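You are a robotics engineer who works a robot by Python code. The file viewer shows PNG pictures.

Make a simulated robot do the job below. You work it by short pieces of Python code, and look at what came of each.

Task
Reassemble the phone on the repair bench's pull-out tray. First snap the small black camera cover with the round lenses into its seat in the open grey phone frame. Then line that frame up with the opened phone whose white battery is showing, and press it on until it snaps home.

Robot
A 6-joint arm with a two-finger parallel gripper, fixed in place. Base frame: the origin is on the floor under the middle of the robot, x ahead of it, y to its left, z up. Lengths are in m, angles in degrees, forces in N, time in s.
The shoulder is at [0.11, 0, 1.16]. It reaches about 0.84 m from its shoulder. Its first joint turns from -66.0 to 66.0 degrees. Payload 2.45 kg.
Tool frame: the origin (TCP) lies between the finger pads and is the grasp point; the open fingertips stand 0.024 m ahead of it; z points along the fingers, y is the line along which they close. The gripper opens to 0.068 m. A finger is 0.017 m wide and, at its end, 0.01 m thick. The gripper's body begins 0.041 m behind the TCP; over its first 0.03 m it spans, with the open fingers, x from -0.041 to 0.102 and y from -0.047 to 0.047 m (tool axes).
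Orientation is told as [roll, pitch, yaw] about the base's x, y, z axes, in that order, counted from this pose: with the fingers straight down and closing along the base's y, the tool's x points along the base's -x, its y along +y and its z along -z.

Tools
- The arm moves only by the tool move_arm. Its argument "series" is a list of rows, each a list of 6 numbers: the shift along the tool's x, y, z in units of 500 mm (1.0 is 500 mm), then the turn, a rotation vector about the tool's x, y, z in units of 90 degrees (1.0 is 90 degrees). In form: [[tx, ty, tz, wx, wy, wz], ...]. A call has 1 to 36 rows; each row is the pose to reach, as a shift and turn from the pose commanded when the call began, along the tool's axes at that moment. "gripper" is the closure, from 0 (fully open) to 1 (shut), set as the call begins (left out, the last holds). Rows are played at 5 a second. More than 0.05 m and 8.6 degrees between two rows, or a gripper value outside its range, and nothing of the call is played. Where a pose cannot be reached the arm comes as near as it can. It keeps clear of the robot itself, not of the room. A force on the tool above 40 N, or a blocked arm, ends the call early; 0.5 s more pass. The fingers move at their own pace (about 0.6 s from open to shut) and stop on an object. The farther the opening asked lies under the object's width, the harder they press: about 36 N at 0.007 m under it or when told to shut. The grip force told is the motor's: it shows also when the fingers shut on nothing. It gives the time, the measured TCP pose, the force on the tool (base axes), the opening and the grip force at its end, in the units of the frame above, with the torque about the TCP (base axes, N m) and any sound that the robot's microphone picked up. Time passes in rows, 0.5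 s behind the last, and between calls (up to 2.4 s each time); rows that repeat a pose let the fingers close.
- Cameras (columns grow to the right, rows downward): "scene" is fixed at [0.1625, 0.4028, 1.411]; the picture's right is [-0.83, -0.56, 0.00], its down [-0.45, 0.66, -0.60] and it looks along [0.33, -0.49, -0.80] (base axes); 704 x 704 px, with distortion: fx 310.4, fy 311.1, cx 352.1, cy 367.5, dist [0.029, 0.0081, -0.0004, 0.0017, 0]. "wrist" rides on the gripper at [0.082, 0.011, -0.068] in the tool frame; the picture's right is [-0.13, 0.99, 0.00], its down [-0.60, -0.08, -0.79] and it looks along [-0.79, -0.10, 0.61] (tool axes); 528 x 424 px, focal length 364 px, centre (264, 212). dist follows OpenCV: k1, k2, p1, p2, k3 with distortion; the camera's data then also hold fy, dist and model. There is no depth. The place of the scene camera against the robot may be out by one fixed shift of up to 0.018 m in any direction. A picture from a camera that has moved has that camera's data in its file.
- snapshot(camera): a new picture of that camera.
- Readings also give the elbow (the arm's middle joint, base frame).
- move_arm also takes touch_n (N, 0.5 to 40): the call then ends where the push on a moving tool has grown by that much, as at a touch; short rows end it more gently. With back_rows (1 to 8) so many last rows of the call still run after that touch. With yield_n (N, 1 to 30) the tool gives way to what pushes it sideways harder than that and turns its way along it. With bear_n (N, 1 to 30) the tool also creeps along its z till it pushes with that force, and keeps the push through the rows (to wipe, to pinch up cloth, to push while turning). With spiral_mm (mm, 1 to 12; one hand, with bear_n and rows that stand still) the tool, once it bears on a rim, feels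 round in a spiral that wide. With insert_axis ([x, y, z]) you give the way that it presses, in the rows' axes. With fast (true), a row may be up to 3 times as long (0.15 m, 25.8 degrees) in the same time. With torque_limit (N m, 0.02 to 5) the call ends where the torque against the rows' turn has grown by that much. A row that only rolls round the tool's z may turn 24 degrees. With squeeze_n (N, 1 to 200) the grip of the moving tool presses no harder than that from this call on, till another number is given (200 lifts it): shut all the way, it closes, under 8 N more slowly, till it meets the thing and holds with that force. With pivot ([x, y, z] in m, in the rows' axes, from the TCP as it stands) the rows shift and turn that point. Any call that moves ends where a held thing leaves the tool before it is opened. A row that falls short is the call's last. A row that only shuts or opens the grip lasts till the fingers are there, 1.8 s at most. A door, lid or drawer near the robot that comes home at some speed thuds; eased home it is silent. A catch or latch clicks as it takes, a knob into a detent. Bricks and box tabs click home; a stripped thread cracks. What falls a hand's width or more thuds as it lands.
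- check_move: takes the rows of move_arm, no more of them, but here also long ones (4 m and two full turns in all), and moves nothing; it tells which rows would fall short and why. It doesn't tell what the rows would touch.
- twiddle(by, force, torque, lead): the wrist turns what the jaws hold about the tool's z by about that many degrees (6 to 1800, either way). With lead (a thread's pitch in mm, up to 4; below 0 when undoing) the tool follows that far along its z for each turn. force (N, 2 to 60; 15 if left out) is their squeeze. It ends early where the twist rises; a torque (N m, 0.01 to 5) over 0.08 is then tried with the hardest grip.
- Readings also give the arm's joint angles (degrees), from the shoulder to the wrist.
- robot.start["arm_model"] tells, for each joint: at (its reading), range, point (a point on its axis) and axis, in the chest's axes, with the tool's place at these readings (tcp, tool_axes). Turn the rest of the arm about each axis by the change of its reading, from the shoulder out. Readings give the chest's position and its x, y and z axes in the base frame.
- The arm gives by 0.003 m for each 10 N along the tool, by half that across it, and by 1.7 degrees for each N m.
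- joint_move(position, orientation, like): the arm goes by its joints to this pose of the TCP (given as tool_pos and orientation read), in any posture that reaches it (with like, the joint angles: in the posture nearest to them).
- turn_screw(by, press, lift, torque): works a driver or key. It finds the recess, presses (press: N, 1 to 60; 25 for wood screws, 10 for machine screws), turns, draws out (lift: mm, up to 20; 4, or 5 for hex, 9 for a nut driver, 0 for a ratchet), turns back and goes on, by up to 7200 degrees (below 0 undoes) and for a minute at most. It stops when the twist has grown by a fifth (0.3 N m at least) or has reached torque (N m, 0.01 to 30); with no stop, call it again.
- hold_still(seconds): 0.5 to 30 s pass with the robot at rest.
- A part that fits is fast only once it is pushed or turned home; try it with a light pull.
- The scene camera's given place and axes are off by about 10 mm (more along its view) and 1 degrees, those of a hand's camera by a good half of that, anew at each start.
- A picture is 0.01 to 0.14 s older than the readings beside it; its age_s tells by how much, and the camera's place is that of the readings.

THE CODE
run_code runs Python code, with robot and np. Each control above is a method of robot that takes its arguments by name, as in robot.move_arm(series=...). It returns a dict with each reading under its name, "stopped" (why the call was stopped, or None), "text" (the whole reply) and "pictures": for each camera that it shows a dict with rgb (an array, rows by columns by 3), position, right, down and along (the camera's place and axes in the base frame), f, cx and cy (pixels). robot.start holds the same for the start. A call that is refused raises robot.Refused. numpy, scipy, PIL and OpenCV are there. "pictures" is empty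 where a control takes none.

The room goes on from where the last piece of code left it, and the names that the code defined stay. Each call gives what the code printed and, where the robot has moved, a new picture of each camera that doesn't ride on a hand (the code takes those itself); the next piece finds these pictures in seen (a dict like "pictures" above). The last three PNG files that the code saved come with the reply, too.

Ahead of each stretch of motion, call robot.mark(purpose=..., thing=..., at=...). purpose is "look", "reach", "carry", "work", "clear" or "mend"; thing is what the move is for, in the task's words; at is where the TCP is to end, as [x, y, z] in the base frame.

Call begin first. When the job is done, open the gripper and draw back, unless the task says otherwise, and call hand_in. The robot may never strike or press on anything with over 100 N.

Request:
begin()

```text
The code runs in /workdir/runs/start0.
t: 0.0
tool_pos: [0.3806, -0.1819, 0.9256]
orientation: [0.0, -0.1, 0.0]
contact_force: [0.5, 0.2, 0.4]
ft_torque: [-0.02, -0.01, 0.02]
finger_gap: 0.0679
grasp_force: 0.0
joint angles: [33.9, 31.1, 0.0, 130.1, 0.0, 18.9, -33.9]
elbow: [0.2667, -0.1049, 1.4173]
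chest position: [0.1094, 0.0004, 1.1599]
chest axes: [[1.0, 0.0, 0.0], [0.0, 1.0, 0.0], [0.0, 0.0, 1.0]]
at 0 s; pictures: scene
```

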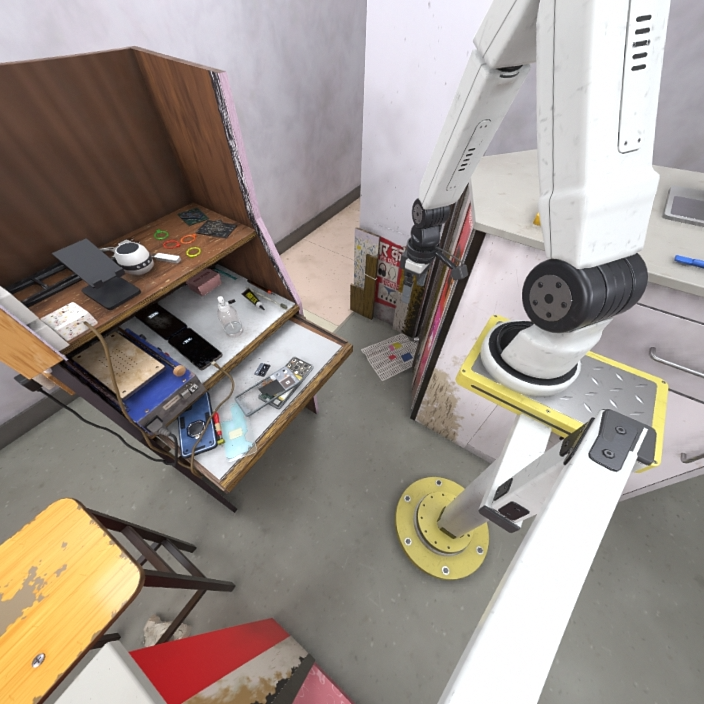

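```python
from PIL import Image
import cv2, json
print({k:v for k,v in robot.start.items() if k not in ('pictures',)})
s=robot.snapshot(camera='scene')
p=s['pictures']['scene']
print({k:v for k,v in p.items() if k!='rgb'})
im=Image.fromarray(p['rgb'])
im.crop((170,300,370,500)).resize((1200,1200),Image.LANCZOS).save('a.png')
w=robot.snapshot(camera='wrist')['pictures']['wrist']
print({k:v for k,v in w.items() if k!='rgb'})
Image.fromarray(w['rgb']).save('w.png')
```

```text
{'stopped': None, 'text': 't: 0.0\ntool_pos: [0.3806, -0.1819, 0.9256]\norientation: [0.0, -0.1, 0.0]\ncontact_force: [0.5, 0.2, 0.4]\nft_torque: [-0.02, -0.01, 0.02]\nfinger_gap: 0.0679\ngrasp_force: 0.0\njoint angles: [33.9, 31.1, 0.0, 130.1, 0.0, 18.9, -33.9]\nelbow: [0.2667, -0.1049, 1.4173]\nchest position: [0.1094, 0.0004, 1.1599]\nchest axes: [[1.0, 0.0, 0.0], [0.0, 1.0, 0.0], [0.0, 0.0, 1.0]]', 't': 0.0, 'tool_pos': [0.3806, -0.1819, 0.9256], 'orientation': [0.0, -0.1, 0.0], 'contact_force': [0.5, 0.2, 0.4], 'ft_torque': [-0.02, -0.01, 0.02], 'finger_gap': 0.0679, 'grasp_force': 0.0, 'joint angles': [33.9, 31.1, 0.0, 130.1, 0.0, 18.9, -33.9], 'elbow': [0.2667, -0.1049, 1.4173], 'chest position': [0.1094, 0.0004, 1.1599], 'chest axes': [[1.0, 0.0, 0.0], [0.0, 1.0, 0.0], [0.0, 0.0, 1.0]], 'arm_model': {'at': [33.94, 31.06, 0.0, 130.07, -0.01, 18.87, -33.92], 'range': [[-64.0, 64.0], [-18.0, 155.0], [0.0, 0.0], [2.0, 147.0], [-164.0, 164.0], [-115.0, 115.0], [-172.0, 172.0]], 'point': [[0.0, 0.0, -0.118], [0.0, 0.0, 0.0], [0.0407, -0.0274, 0.0814], [0.156, -0.105, 0.2566], [0.2079, -0.1399, 0.1619], [0.2706, -0.1821, -0.0589], [0.2705, -0.1821, -0.1249]], 'axis': [[0.0, 0.0, -1.0], [0.5583, 0.8297, 0.0], [0.0, 0.0, 0.0], [0.5583, 0.8297, 0.0], [0.2683, -0.1805, -0.9463], [0.5581, 0.8298, -0.0001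], [-0.0001, 0.0, -1.0]], 'slides': [False, False, False, False, False, False, False], 'tcp': [0.2705, -0.1821, -0.2359], 'tool_axes': [[-1.0, 0.0, 0.0001], [0.0, 1.0, 0.0], [-0.0001, 0.0, -1.0]]}}
{'position': array([0.1625, 0.4028, 1.411 ]), 'right': array([-0.8269, -0.5624,  0.    ]), 'down': array([-0.4519,  0.6644, -0.5953]), 'along': array([ 0.3348, -0.4922, -0.8035]), 'f': 310.4, 'cx': 352.1, 'cy': 367.5, 'fy': 311.1, 'dist': array([ 0.029 ,  0.0081, -0.0004,  0.0017,  0.    ]), 'model': 'radial', 'age_s': 0.045}
{'position': array([ 0.2985, -0.1711,  0.9914]), 'right': array([ 1.281e-01,  9.917e-01, -3.000e-04]), 'down': array([ 0.6038, -0.0779,  0.7934]), 'along': array([ 0.7868, -0.1018, -0.6088]), 'f': 363.6, 'cx': 264.0, 'cy': 212.0, 'age_s': 0.032}
at 0 s; pictures: a.png, w.png
```

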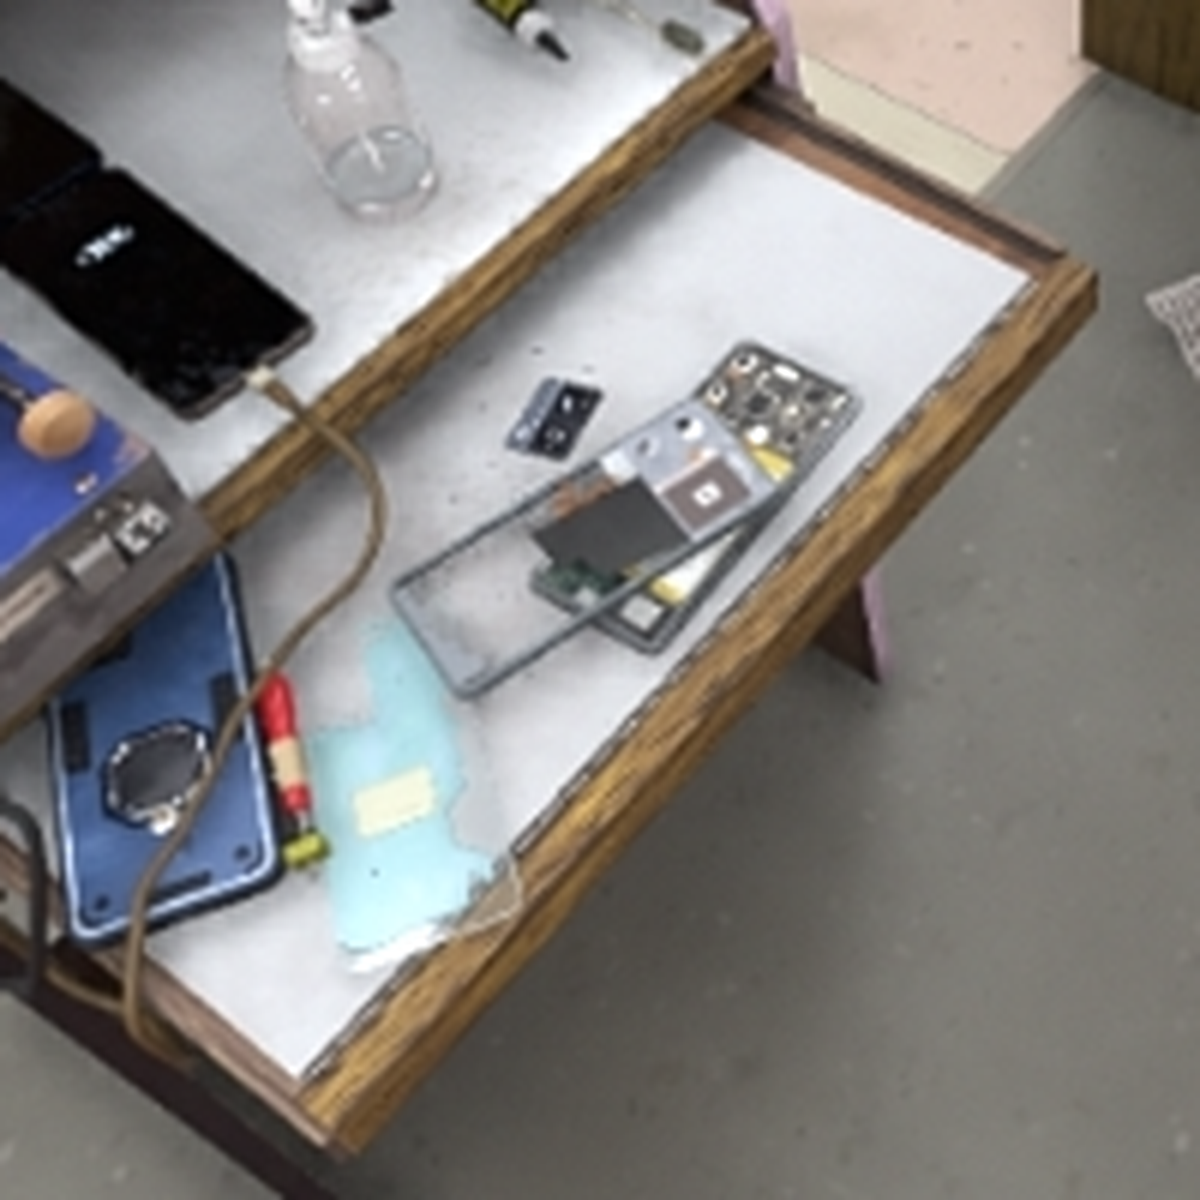

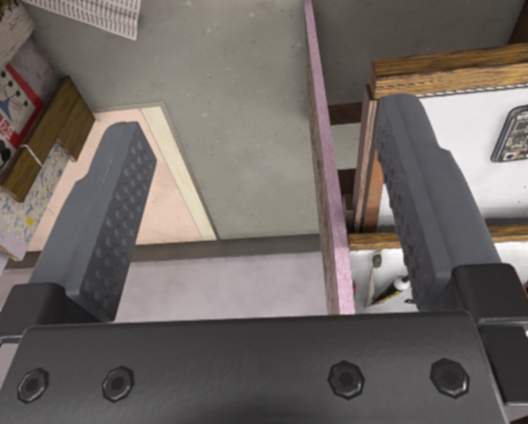

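```python
from scipy.spatial.transform import Rotation as Rot
def ray(p,u,v):
    if 'dist' in p:
        K=np.array([[p['f'],0,p['cx']],[0,p.get('fy',p['f']),p['cy']],[0,0,1]])
        x,y=cv2.undistortPoints(np.array([[[u,v]]],float),K,np.array(p['dist']))[0,0]
    else:
        x,y=(u-p['cx'])/p['f'],(v-p['cy'])/p['f']
    d=x*np.array(p['right'])+y*np.array(p['down'])+np.array(p['along'])
    return np.array(p['position']),d/np.linalg.norm(d)
def hit(p,u,v,z):
    o,d=ray(p,u,v); return o+d*(z-o[2])/d[2]
def proj(p,X):
    X=np.atleast_2d(X)-np.array(p['position'])
    c=np.stack([X@p['right'],X@p['down'],X@p['along']],1)
    K=np.array([[p['f'],0,p['cx']],[0,p.get('fy',p['f']),p['cy']],[0,0,1]])
    return cv2.projectPoints(c,np.zeros(3),np.zeros(3),K,np.array(p.get('dist',np.zeros(5)),float))[0][:,0]
def tri(obs):
    A=np.zeros((3,3));b=np.zeros(3);rs=[ray(*o) for o in obs]
    for o,d in rs:
        M=np.eye(3)-np.outer(d,d);A+=M;b+=M@o
    X=np.linalg.solve(A,b)
    return X,[round(float(np.linalg.norm(np.cross(X-o,d)))*1000,1) for o,d in rs]
def crop(p,box,k,name):
    im=Image.fromarray(p['rgb']).crop(box); im.resize((im.width*k,im.height*k),Image.BICUBIC).save(name)
S0,W0=p,w
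sc=lambda a,b:(170+(a+.5)/6-.5,300+(b+.5)/6-.5)
print(tri([(S0,*sc(1095,268)),(W0,373,74)]))
print(tri([(S0,*sc(1035,280)),(W0,378,99)]))
print(tri([(S0,*sc(740,338)),(W0,490,161)]))
print(tri([(S0,*sc(866,392)),(W0,511,107)]))
print(tri([(S0,*sc(775,35)),(W0,347,238)]))
crop(W0,(328,30,528,330),4,'w.png')
crop(S0,(225,345,325,425),12,'a.png')
```

```text
(array([ 0.49817417, -0.09953606,  0.70133465]), [8.2, 8.2])
(array([ 0.53084813, -0.08817746,  0.68672541]), [3.8, 3.8])
(array([0.61460415, 0.03716275, 0.70745955]), [5.6, 5.6])
(array([0.54166765, 0.02978596, 0.71001677]), [6.5, 6.5])
(array([ 0.71886144, -0.11617123,  0.7289351 ]), [7.0, 7.0])
at 0 s; pictures: w.png, a.png
```

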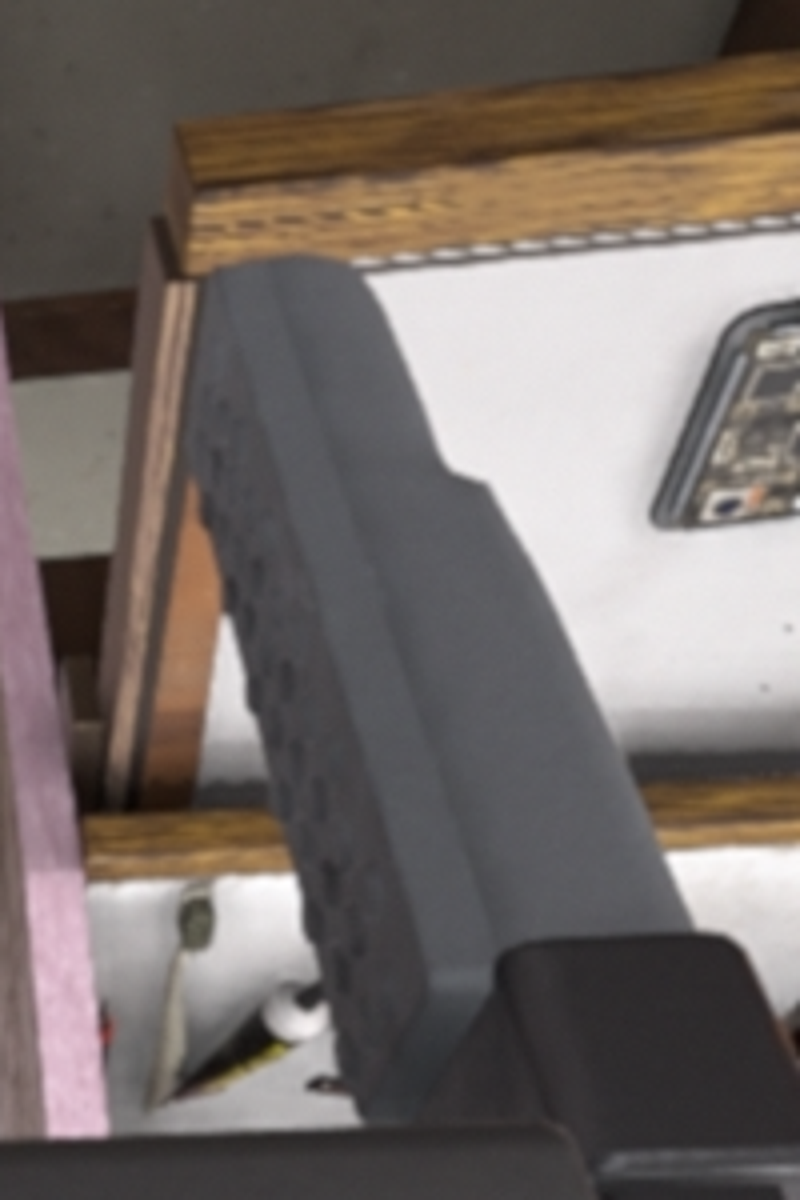

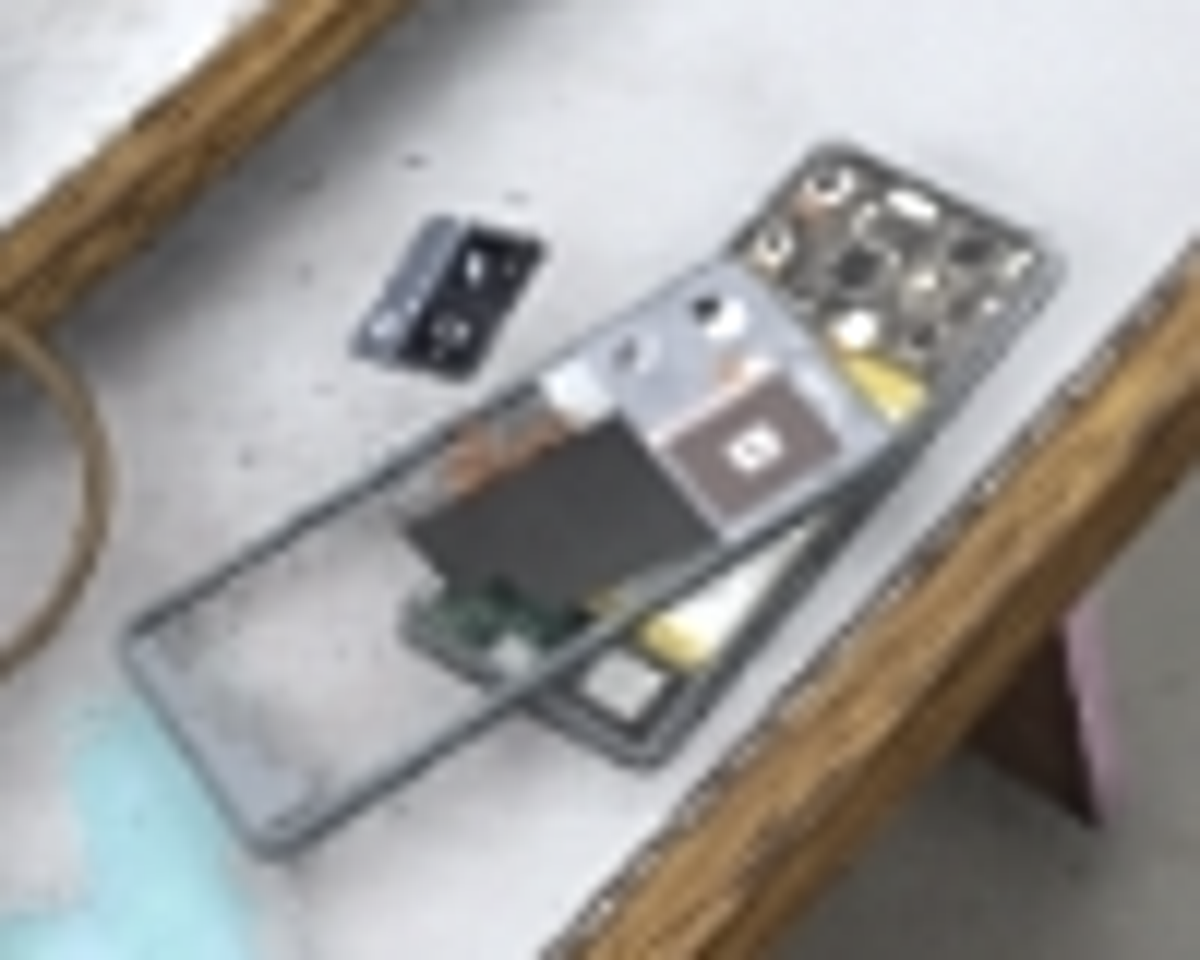

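```python
sc2=lambda a,b:(225+(a+.5)/12-.5,345+(b+.5)/12-.5)
for n,q in dict(cover=(450,295),c1=(435,212),c2=(552,240),c3=(470,385),c4=(350,352),ph1=(830,135),ph2=(1070,255),ph3=(650,780),ph4=(392,625),f1=(725,255),f2=(905,435),f3=(270,865),f4=(112,645),seat=(680,335)).items():
    print(n,hit(S0,*sc2(*q),0.70).round(4))
def ortho(p,z,x0,x1,y0,y1,res,name=None,grid=0.01):
    # picture: up = +x, left=+y
    ys=np.arange(y1,y0,-res);xs=np.arange(x1,x0,-res)
    Y,X=np.meshgrid(ys,xs)
    Z=z(X,Y) if callable(z) else np.full(X.shape,z)
    P=np.stack([X.ravel(),Y.ravel(),Z.ravel()],1)-np.array(p['position'])
    a=P@p['right']/(P@p['along']);b=P@p['down']/(P@p['along'])
    if 'dist' in p:
        k1,k2,p1,p2,k3=p['dist'];r2=a*a+b*b;f=1+k1*r2+k2*r2*r2
        a,b=a*f+2*p1*a*b+p2*(r2+2*a*a),b*f+p1*(r2+2*b*b)+2*p2*a*b
    u=(a*p['f']+p['cx']).reshape(X.shape).astype(np.float32);v=(b*p.get('fy',p['f'])+p['cy']).reshape(X.shape).astype(np.float32)
    o=cv2.remap(np.ascontiguousarray(p['rgb']),u,v,cv2.INTER_CUBIC)
    if name:
        g=np.clip(o,0,255).astype(np.uint8).copy()
        if grid:
            for x in np.arange(np.ceil(x0/grid)*grid,x1,grid):
                r=int(round((x1-x)/res));cv2.putText(g,'%.3f'%x,(0,r),0,0.4,(255,0,0))
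                for y in np.arange(np.ceil(y0/grid)*grid,y1,grid):
                    c=int(round((y1-y)/res));cv2.circle(g,(c,r),1,(255,0,0),-1)
            for y in np.arange(np.ceil(y0/grid)*grid,y1,grid):
                c=int(round((y1-y)/res));cv2.putText(g,'%.3f'%y,(c-18,12),0,0.4,(255,0,0))
        Image.fromarray(g).save(name)
    return o
ortho(S0,0.70,0.45,0.85,-0.15,0.45,0.0005,'a.png',0.05);
```

```text
cover [0.6668 0.1157 0.7   ]
c1 [0.6871 0.0997 0.7   ]
c2 [0.6581 0.0902 0.7   ]
c3 [0.6447 0.132  0.7   ]
c4 [0.6744 0.1408 0.7   ]
ph1 [0.6243 0.0283 0.7   ]
ph2 [0.5531 0.0241 0.7   ]
ph3 [0.5399 0.1859 0.7   ]
ph4 [0.6135 0.189  0.7   ]
f1 [0.621  0.0703 0.7   ]
f2 [0.5523 0.086  0.7   ]
f3 [0.5927 0.2462 0.7   ]
f4 [0.6608 0.2272 0.7   ]
seat [0.6141 0.0939 0.7   ]
at 0 s; pictures: a.png
```

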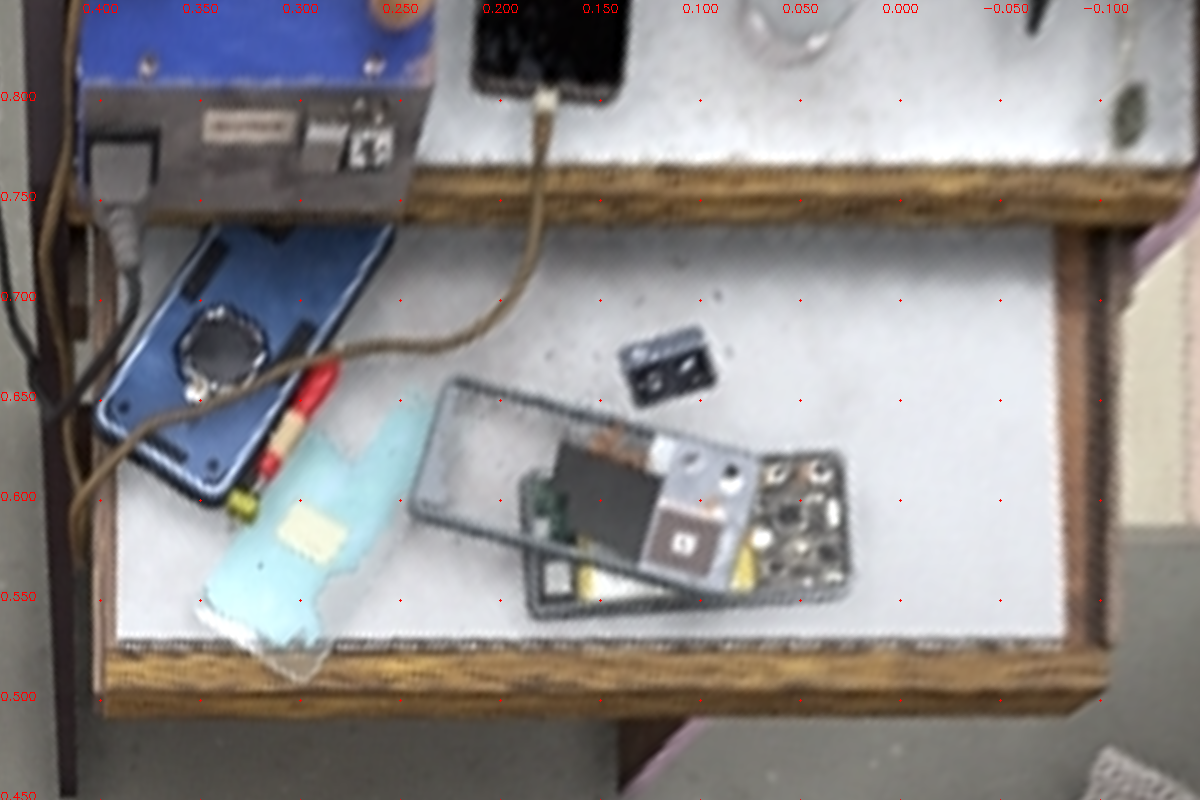

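```python
R0=np.diag([-1.,1,-1])
def Rof(rpy): return Rot.from_euler('xyz',rpy,degrees=True).as_matrix()@R0
def rpyof(R): return Rot.from_matrix(R@R0.T).as_euler('xyz',degrees=True)
cmd=dict(p=np.array([0.38,-0.182,0.924]),R=Rof([0,0,0]))
LOG=[]
def show(r):
    print({k:r.get(k) for k in ('t','tool_pos','orientation','contact_force','ft_torque','finger_gap','grasp_force','stopped')})
    extra=[l for l in r['text'].split('\n') if not l.startswith(('t:','tool_pos','orientation','contact_force','ft_torque','finger_gap','grasp_force','joint angles','elbow','chest'))]
    if extra: print(extra)
def rows_to(way,step=0.03,astep=7,ease=True,hold=0):
    P=[cmd['p']]+[np.array(w[0],float) for w in way]; Rs=[cmd['R']]+[Rof(w[1]) if np.ndim(w[1])==1 else w[1] for w in way]
    L=[max(np.linalg.norm(P[i+1]-P[i])/step,np.degrees(Rot.from_matrix(Rs[i].T@Rs[i+1]).magnitude())/astep,1e-6) for i in range(len(way))]
    C=np.r_[0,np.cumsum(L)]; n=max(1,int(np.ceil(C[-1]*(1.25 if ease else 1))))
    rows=[]
    for k in range(1,n+1):
        t=k/n
        if ease: t=0.5*t+0.5*(3*t*t-2*t**3)
        s=t*C[-1]; i=min(np.searchsorted(C,s,side='right')-1,len(way)-1); f=(s-C[i])/L[i]
        p=P[i]+f*(P[i+1]-P[i]); R=Rs[i]@Rot.from_rotvec(f*Rot.from_matrix(Rs[i].T@Rs[i+1]).as_rotvec()).as_matrix()
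        rows.append(list(cmd['R'].T@(p-cmd['p'])/0.5)+list(Rot.from_matrix(cmd['R'].T@R).as_rotvec(degrees=True)/90))
    rows+= [rows[-1]]*hold
    return [[float(x) for x in r] for r in rows],P[-1],Rs[-1]
def go(way,step=0.03,astep=7,ease=True,hold=0,**kw):
    rows,p,R=rows_to(way,step,astep,ease,hold)
    r=robot.move_arm(series=rows,**kw)
    if r['stopped'] or 'bear_n' in kw or 'yield_n' in kw:
        cmd['p']=np.array(r['tool_pos']);cmd['R']=R
    else: cmd['p'],cmd['R']=p,R
    LOG.append((cmd['p'].copy(),cmd['R'].copy(),{k:v for k,v in r.items() if k!='pictures'}))
    show(r); return r
PICS={}
def snap(name,k=2):
    s=robot.snapshot(camera='wrist');w=s['pictures']['wrist'];w['cmd']=(cmd['p'].copy(),cmd['R'].copy());w['read']={k_:v for k_,v in s.items() if k_!='pictures'}
    PICS[name]=w
    crop(w,(0,0,528,424),k,name+'.png')
    print(name,'cam in cmd tool',(cmd['R'].T@(w['position']-cmd['p'])).round(4),'along',(cmd['R'].T@w['along']).round(4),'right',(cmd['R'].T@w['right']).round(4))
    return w
snap('w0')
robot.mark(purpose='reach',thing='camera cover',at=[0.52,0.10,0.82])
r=go([([0.52,0.10,0.82],[0,0,5])],step=0.04)
print(r['pictures'].keys())
W1=snap('w1')
```

```text
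w0 cam in cmd tool [ 0.0815  0.0109 -0.0674] along [-0.7868 -0.1018  0.6088] right [-1.281e-01  9.917e-01  3.000e-04]
{'t': 2.8, 'tool_pos': [0.5198, 0.1007, 0.8195], 'orientation': [0.0, -0.2, 4.8], 'contact_force': [0.5, 1.0, 0.0], 'ft_torque': [0.0, 0.02, -0.01], 'finger_gap': 0.0679, 'grasp_force': 0.0, 'stopped': None}
["joints allow a turn about the tool's z of: [160.0, -180.0]"]
dict_keys([])
w1 cam in cmd tool [ 0.0822  0.011  -0.0655] along [-0.7892 -0.1049  0.6051] right [-1.312e-01  9.914e-01  7.000e-04]
at 3 s; pictures: scene, w0.png, w1.png
```

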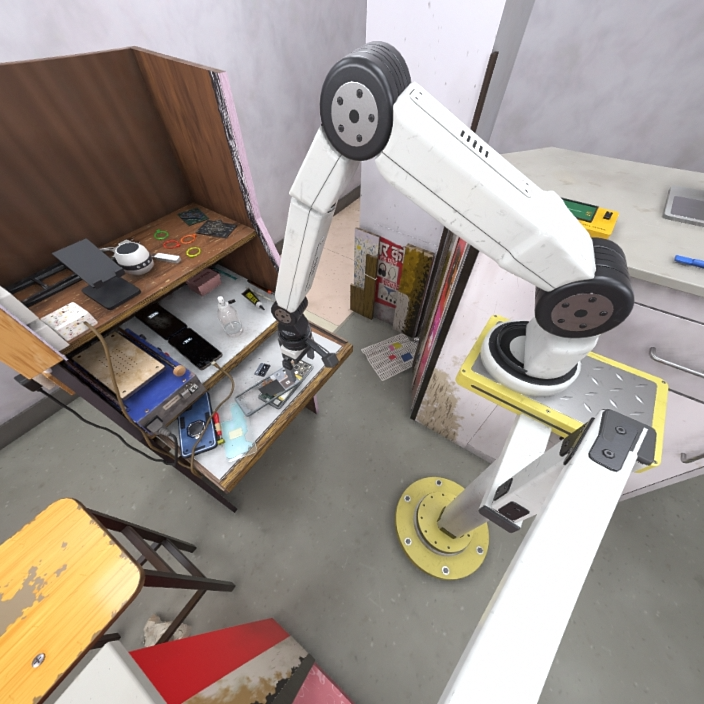

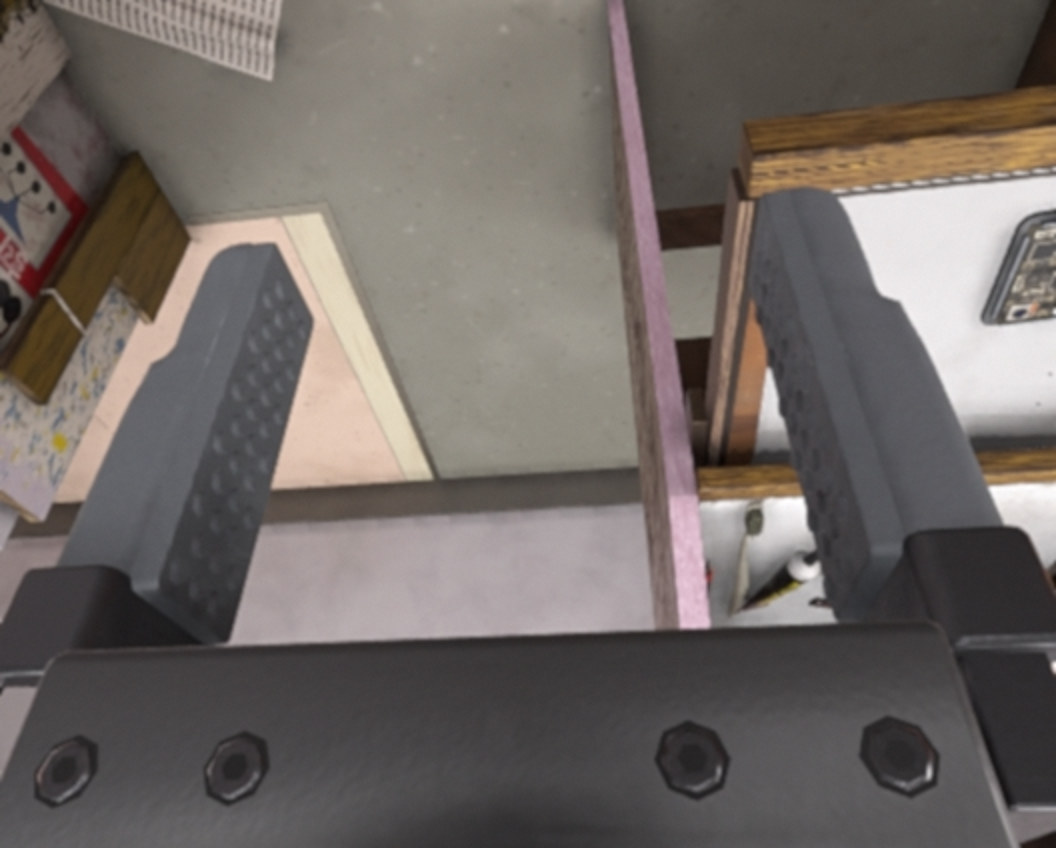

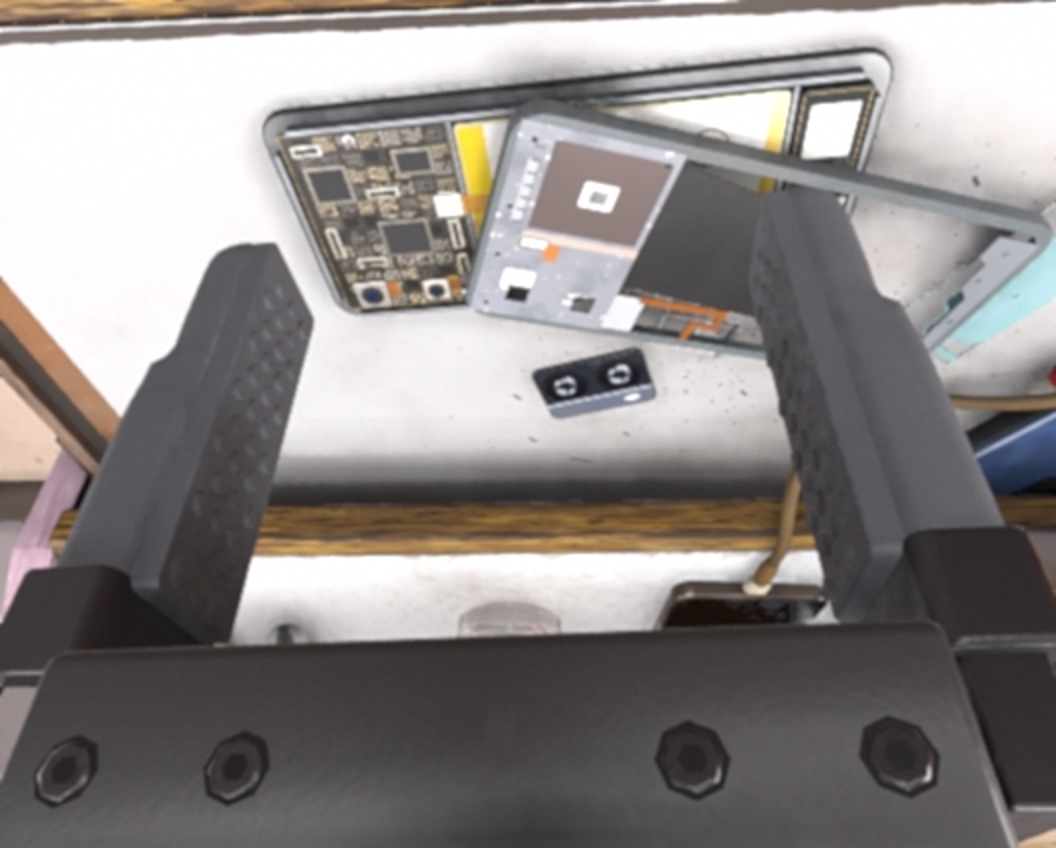

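```python
def snapavg(name,n=6,k=2):
    w=snap(name,k); acc=w['rgb'].astype(np.float32)
    for i in range(n-1):
        acc+=robot.snapshot(camera='wrist')['pictures']['wrist']['rgb']
    w['rgb']=np.clip(acc/n+.5,0,255).astype(np.uint8); crop(w,(0,0,528,424),k,name+'.png'); return w
print(W1['read'])
W1=snapavg('w1')
print(W1['read'])
def crop180(p,box,k,name):
    im=Image.fromarray(p['rgb']).crop(box); im.resize((im.width*k,im.height*k),Image.LANCZOS).rotate(180).save(name)
crop(W1,(210,40,380,220),7,'a.png')
print(tri([(W0,509.5,156),(W1,186,147.5)]))
ortho(W1,0.70,0.52,0.72,0.0,0.27,0.0002,'b.png',0.02);
```

```text
{'stopped': None, 'text': 'taken', 'taken': ''}
w1 cam in cmd tool [ 0.0822  0.011  -0.0655] along [-0.7892 -0.1049  0.6051] right [-1.312e-01  9.914e-01  7.000e-04]
{'stopped': None, 'text': 'taken', 'taken': ''}
(array([0.59258515, 0.04768038, 0.71525077]), [0.4, 0.4])
at 3 s; pictures: w1.png, a.png, b.png
```

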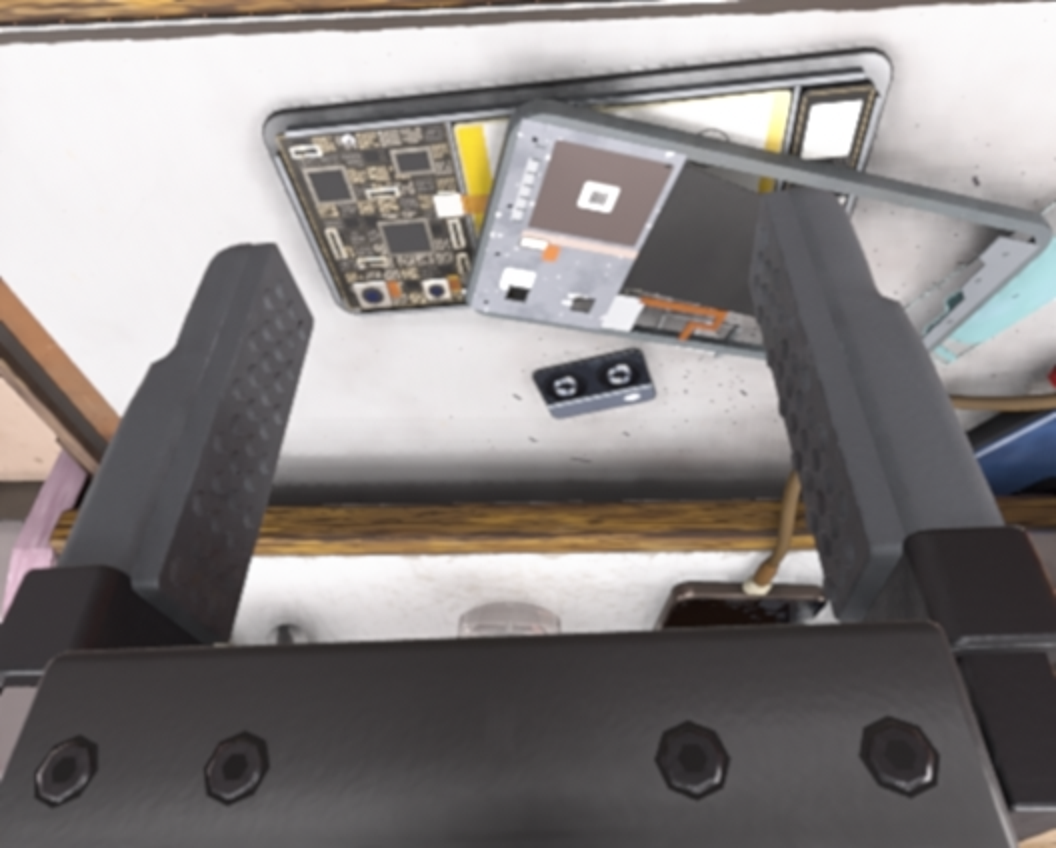

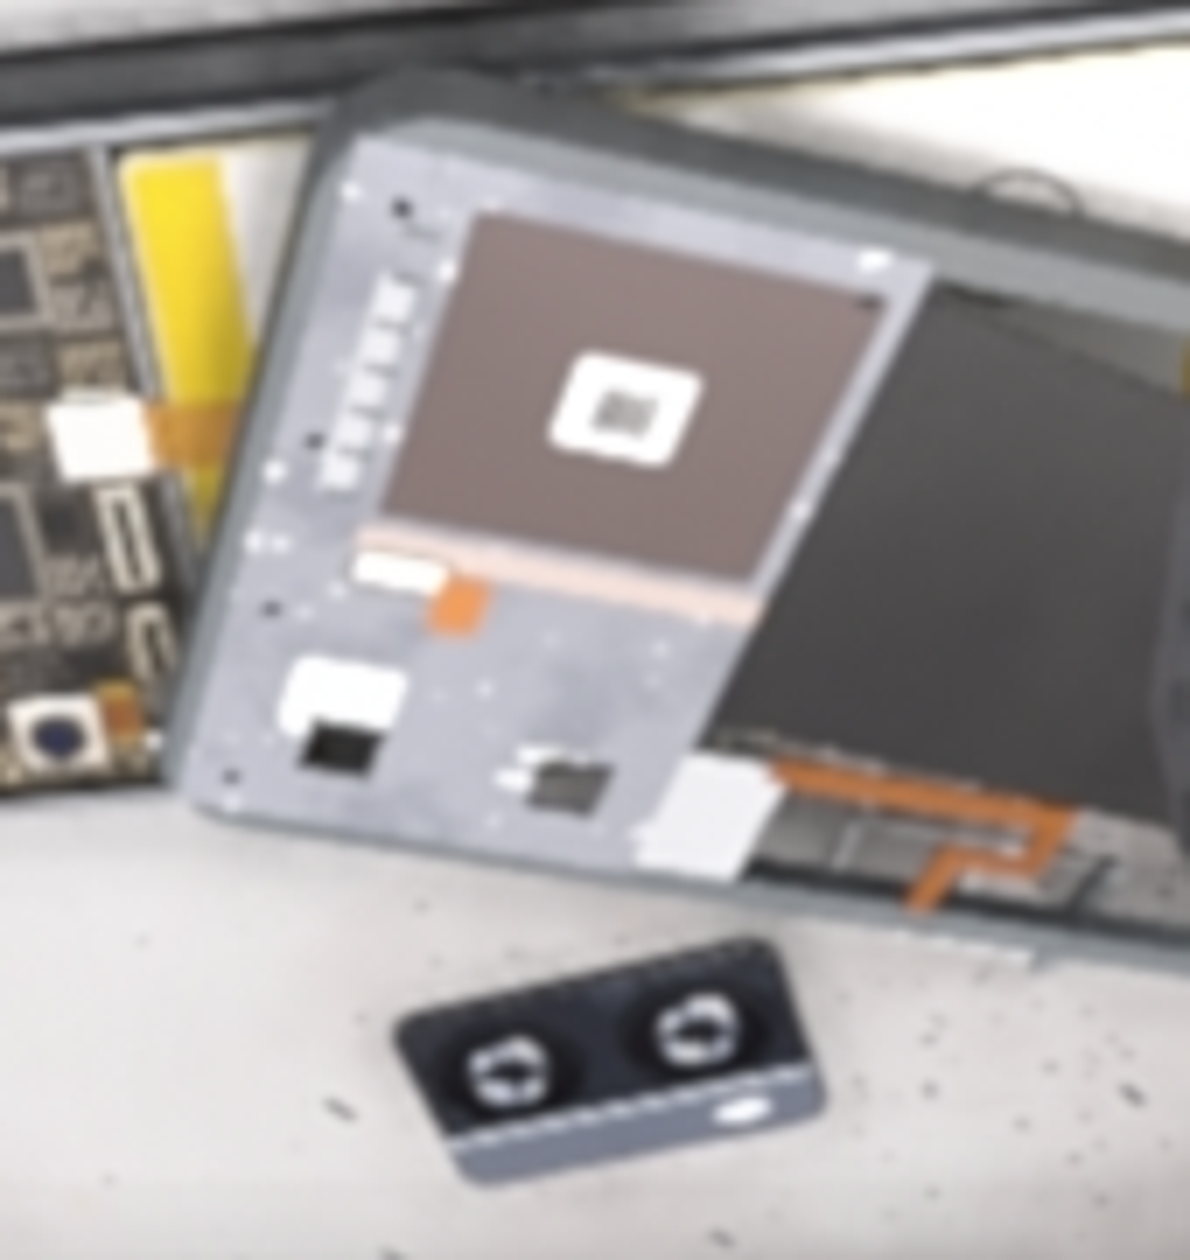

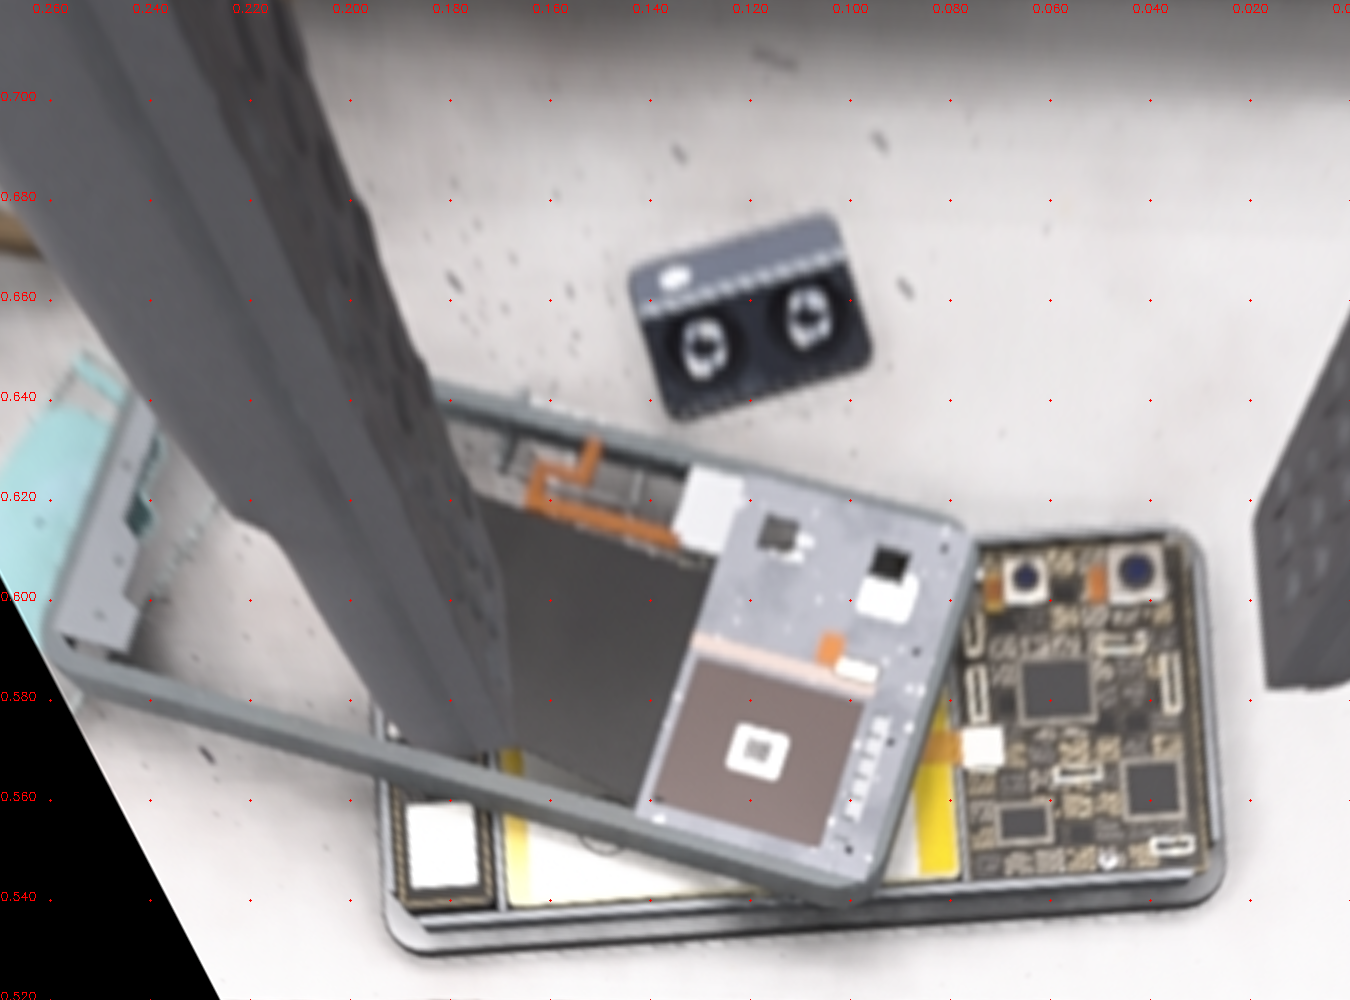

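```python
robot.mark(purpose='reach',thing='camera cover',at=[0.595,0.108,0.768])
r=go([([0.595,0.108,0.768],[0,0,12])],step=0.025)
W2=snapavg('w2')
crop(W2,(150,20,380,220),6,'a.png')
print(tri([(W0,509.5,156),(W1,186,147.5)]))
ortho(W2,0.712,0.54,0.70,0.02,0.20,0.00015,'b.png',0.02);
```

```text
{'t': 4.3, 'tool_pos': [0.5951, 0.1072, 0.7675], 'orientation': [0.0, 0.4, 12.1], 'contact_force': [0.1, 0.8, -1.0], 'ft_torque': [0.01, 0.02, 0.03], 'finger_gap': 0.0679, 'grasp_force': 0.1, 'stopped': None}
["joints allow a turn about the tool's z of: [170.0, -170.0]"]
w2 cam in cmd tool [ 0.0825  0.0102 -0.0692] along [-0.7832 -0.1015  0.6134] right [-0.1267  0.9919  0.0023]
(array([0.59258515, 0.04768038, 0.71525077]), [0.4, 0.4])
at 4 s; pictures: scene, w2.png, a.png, b.png
```

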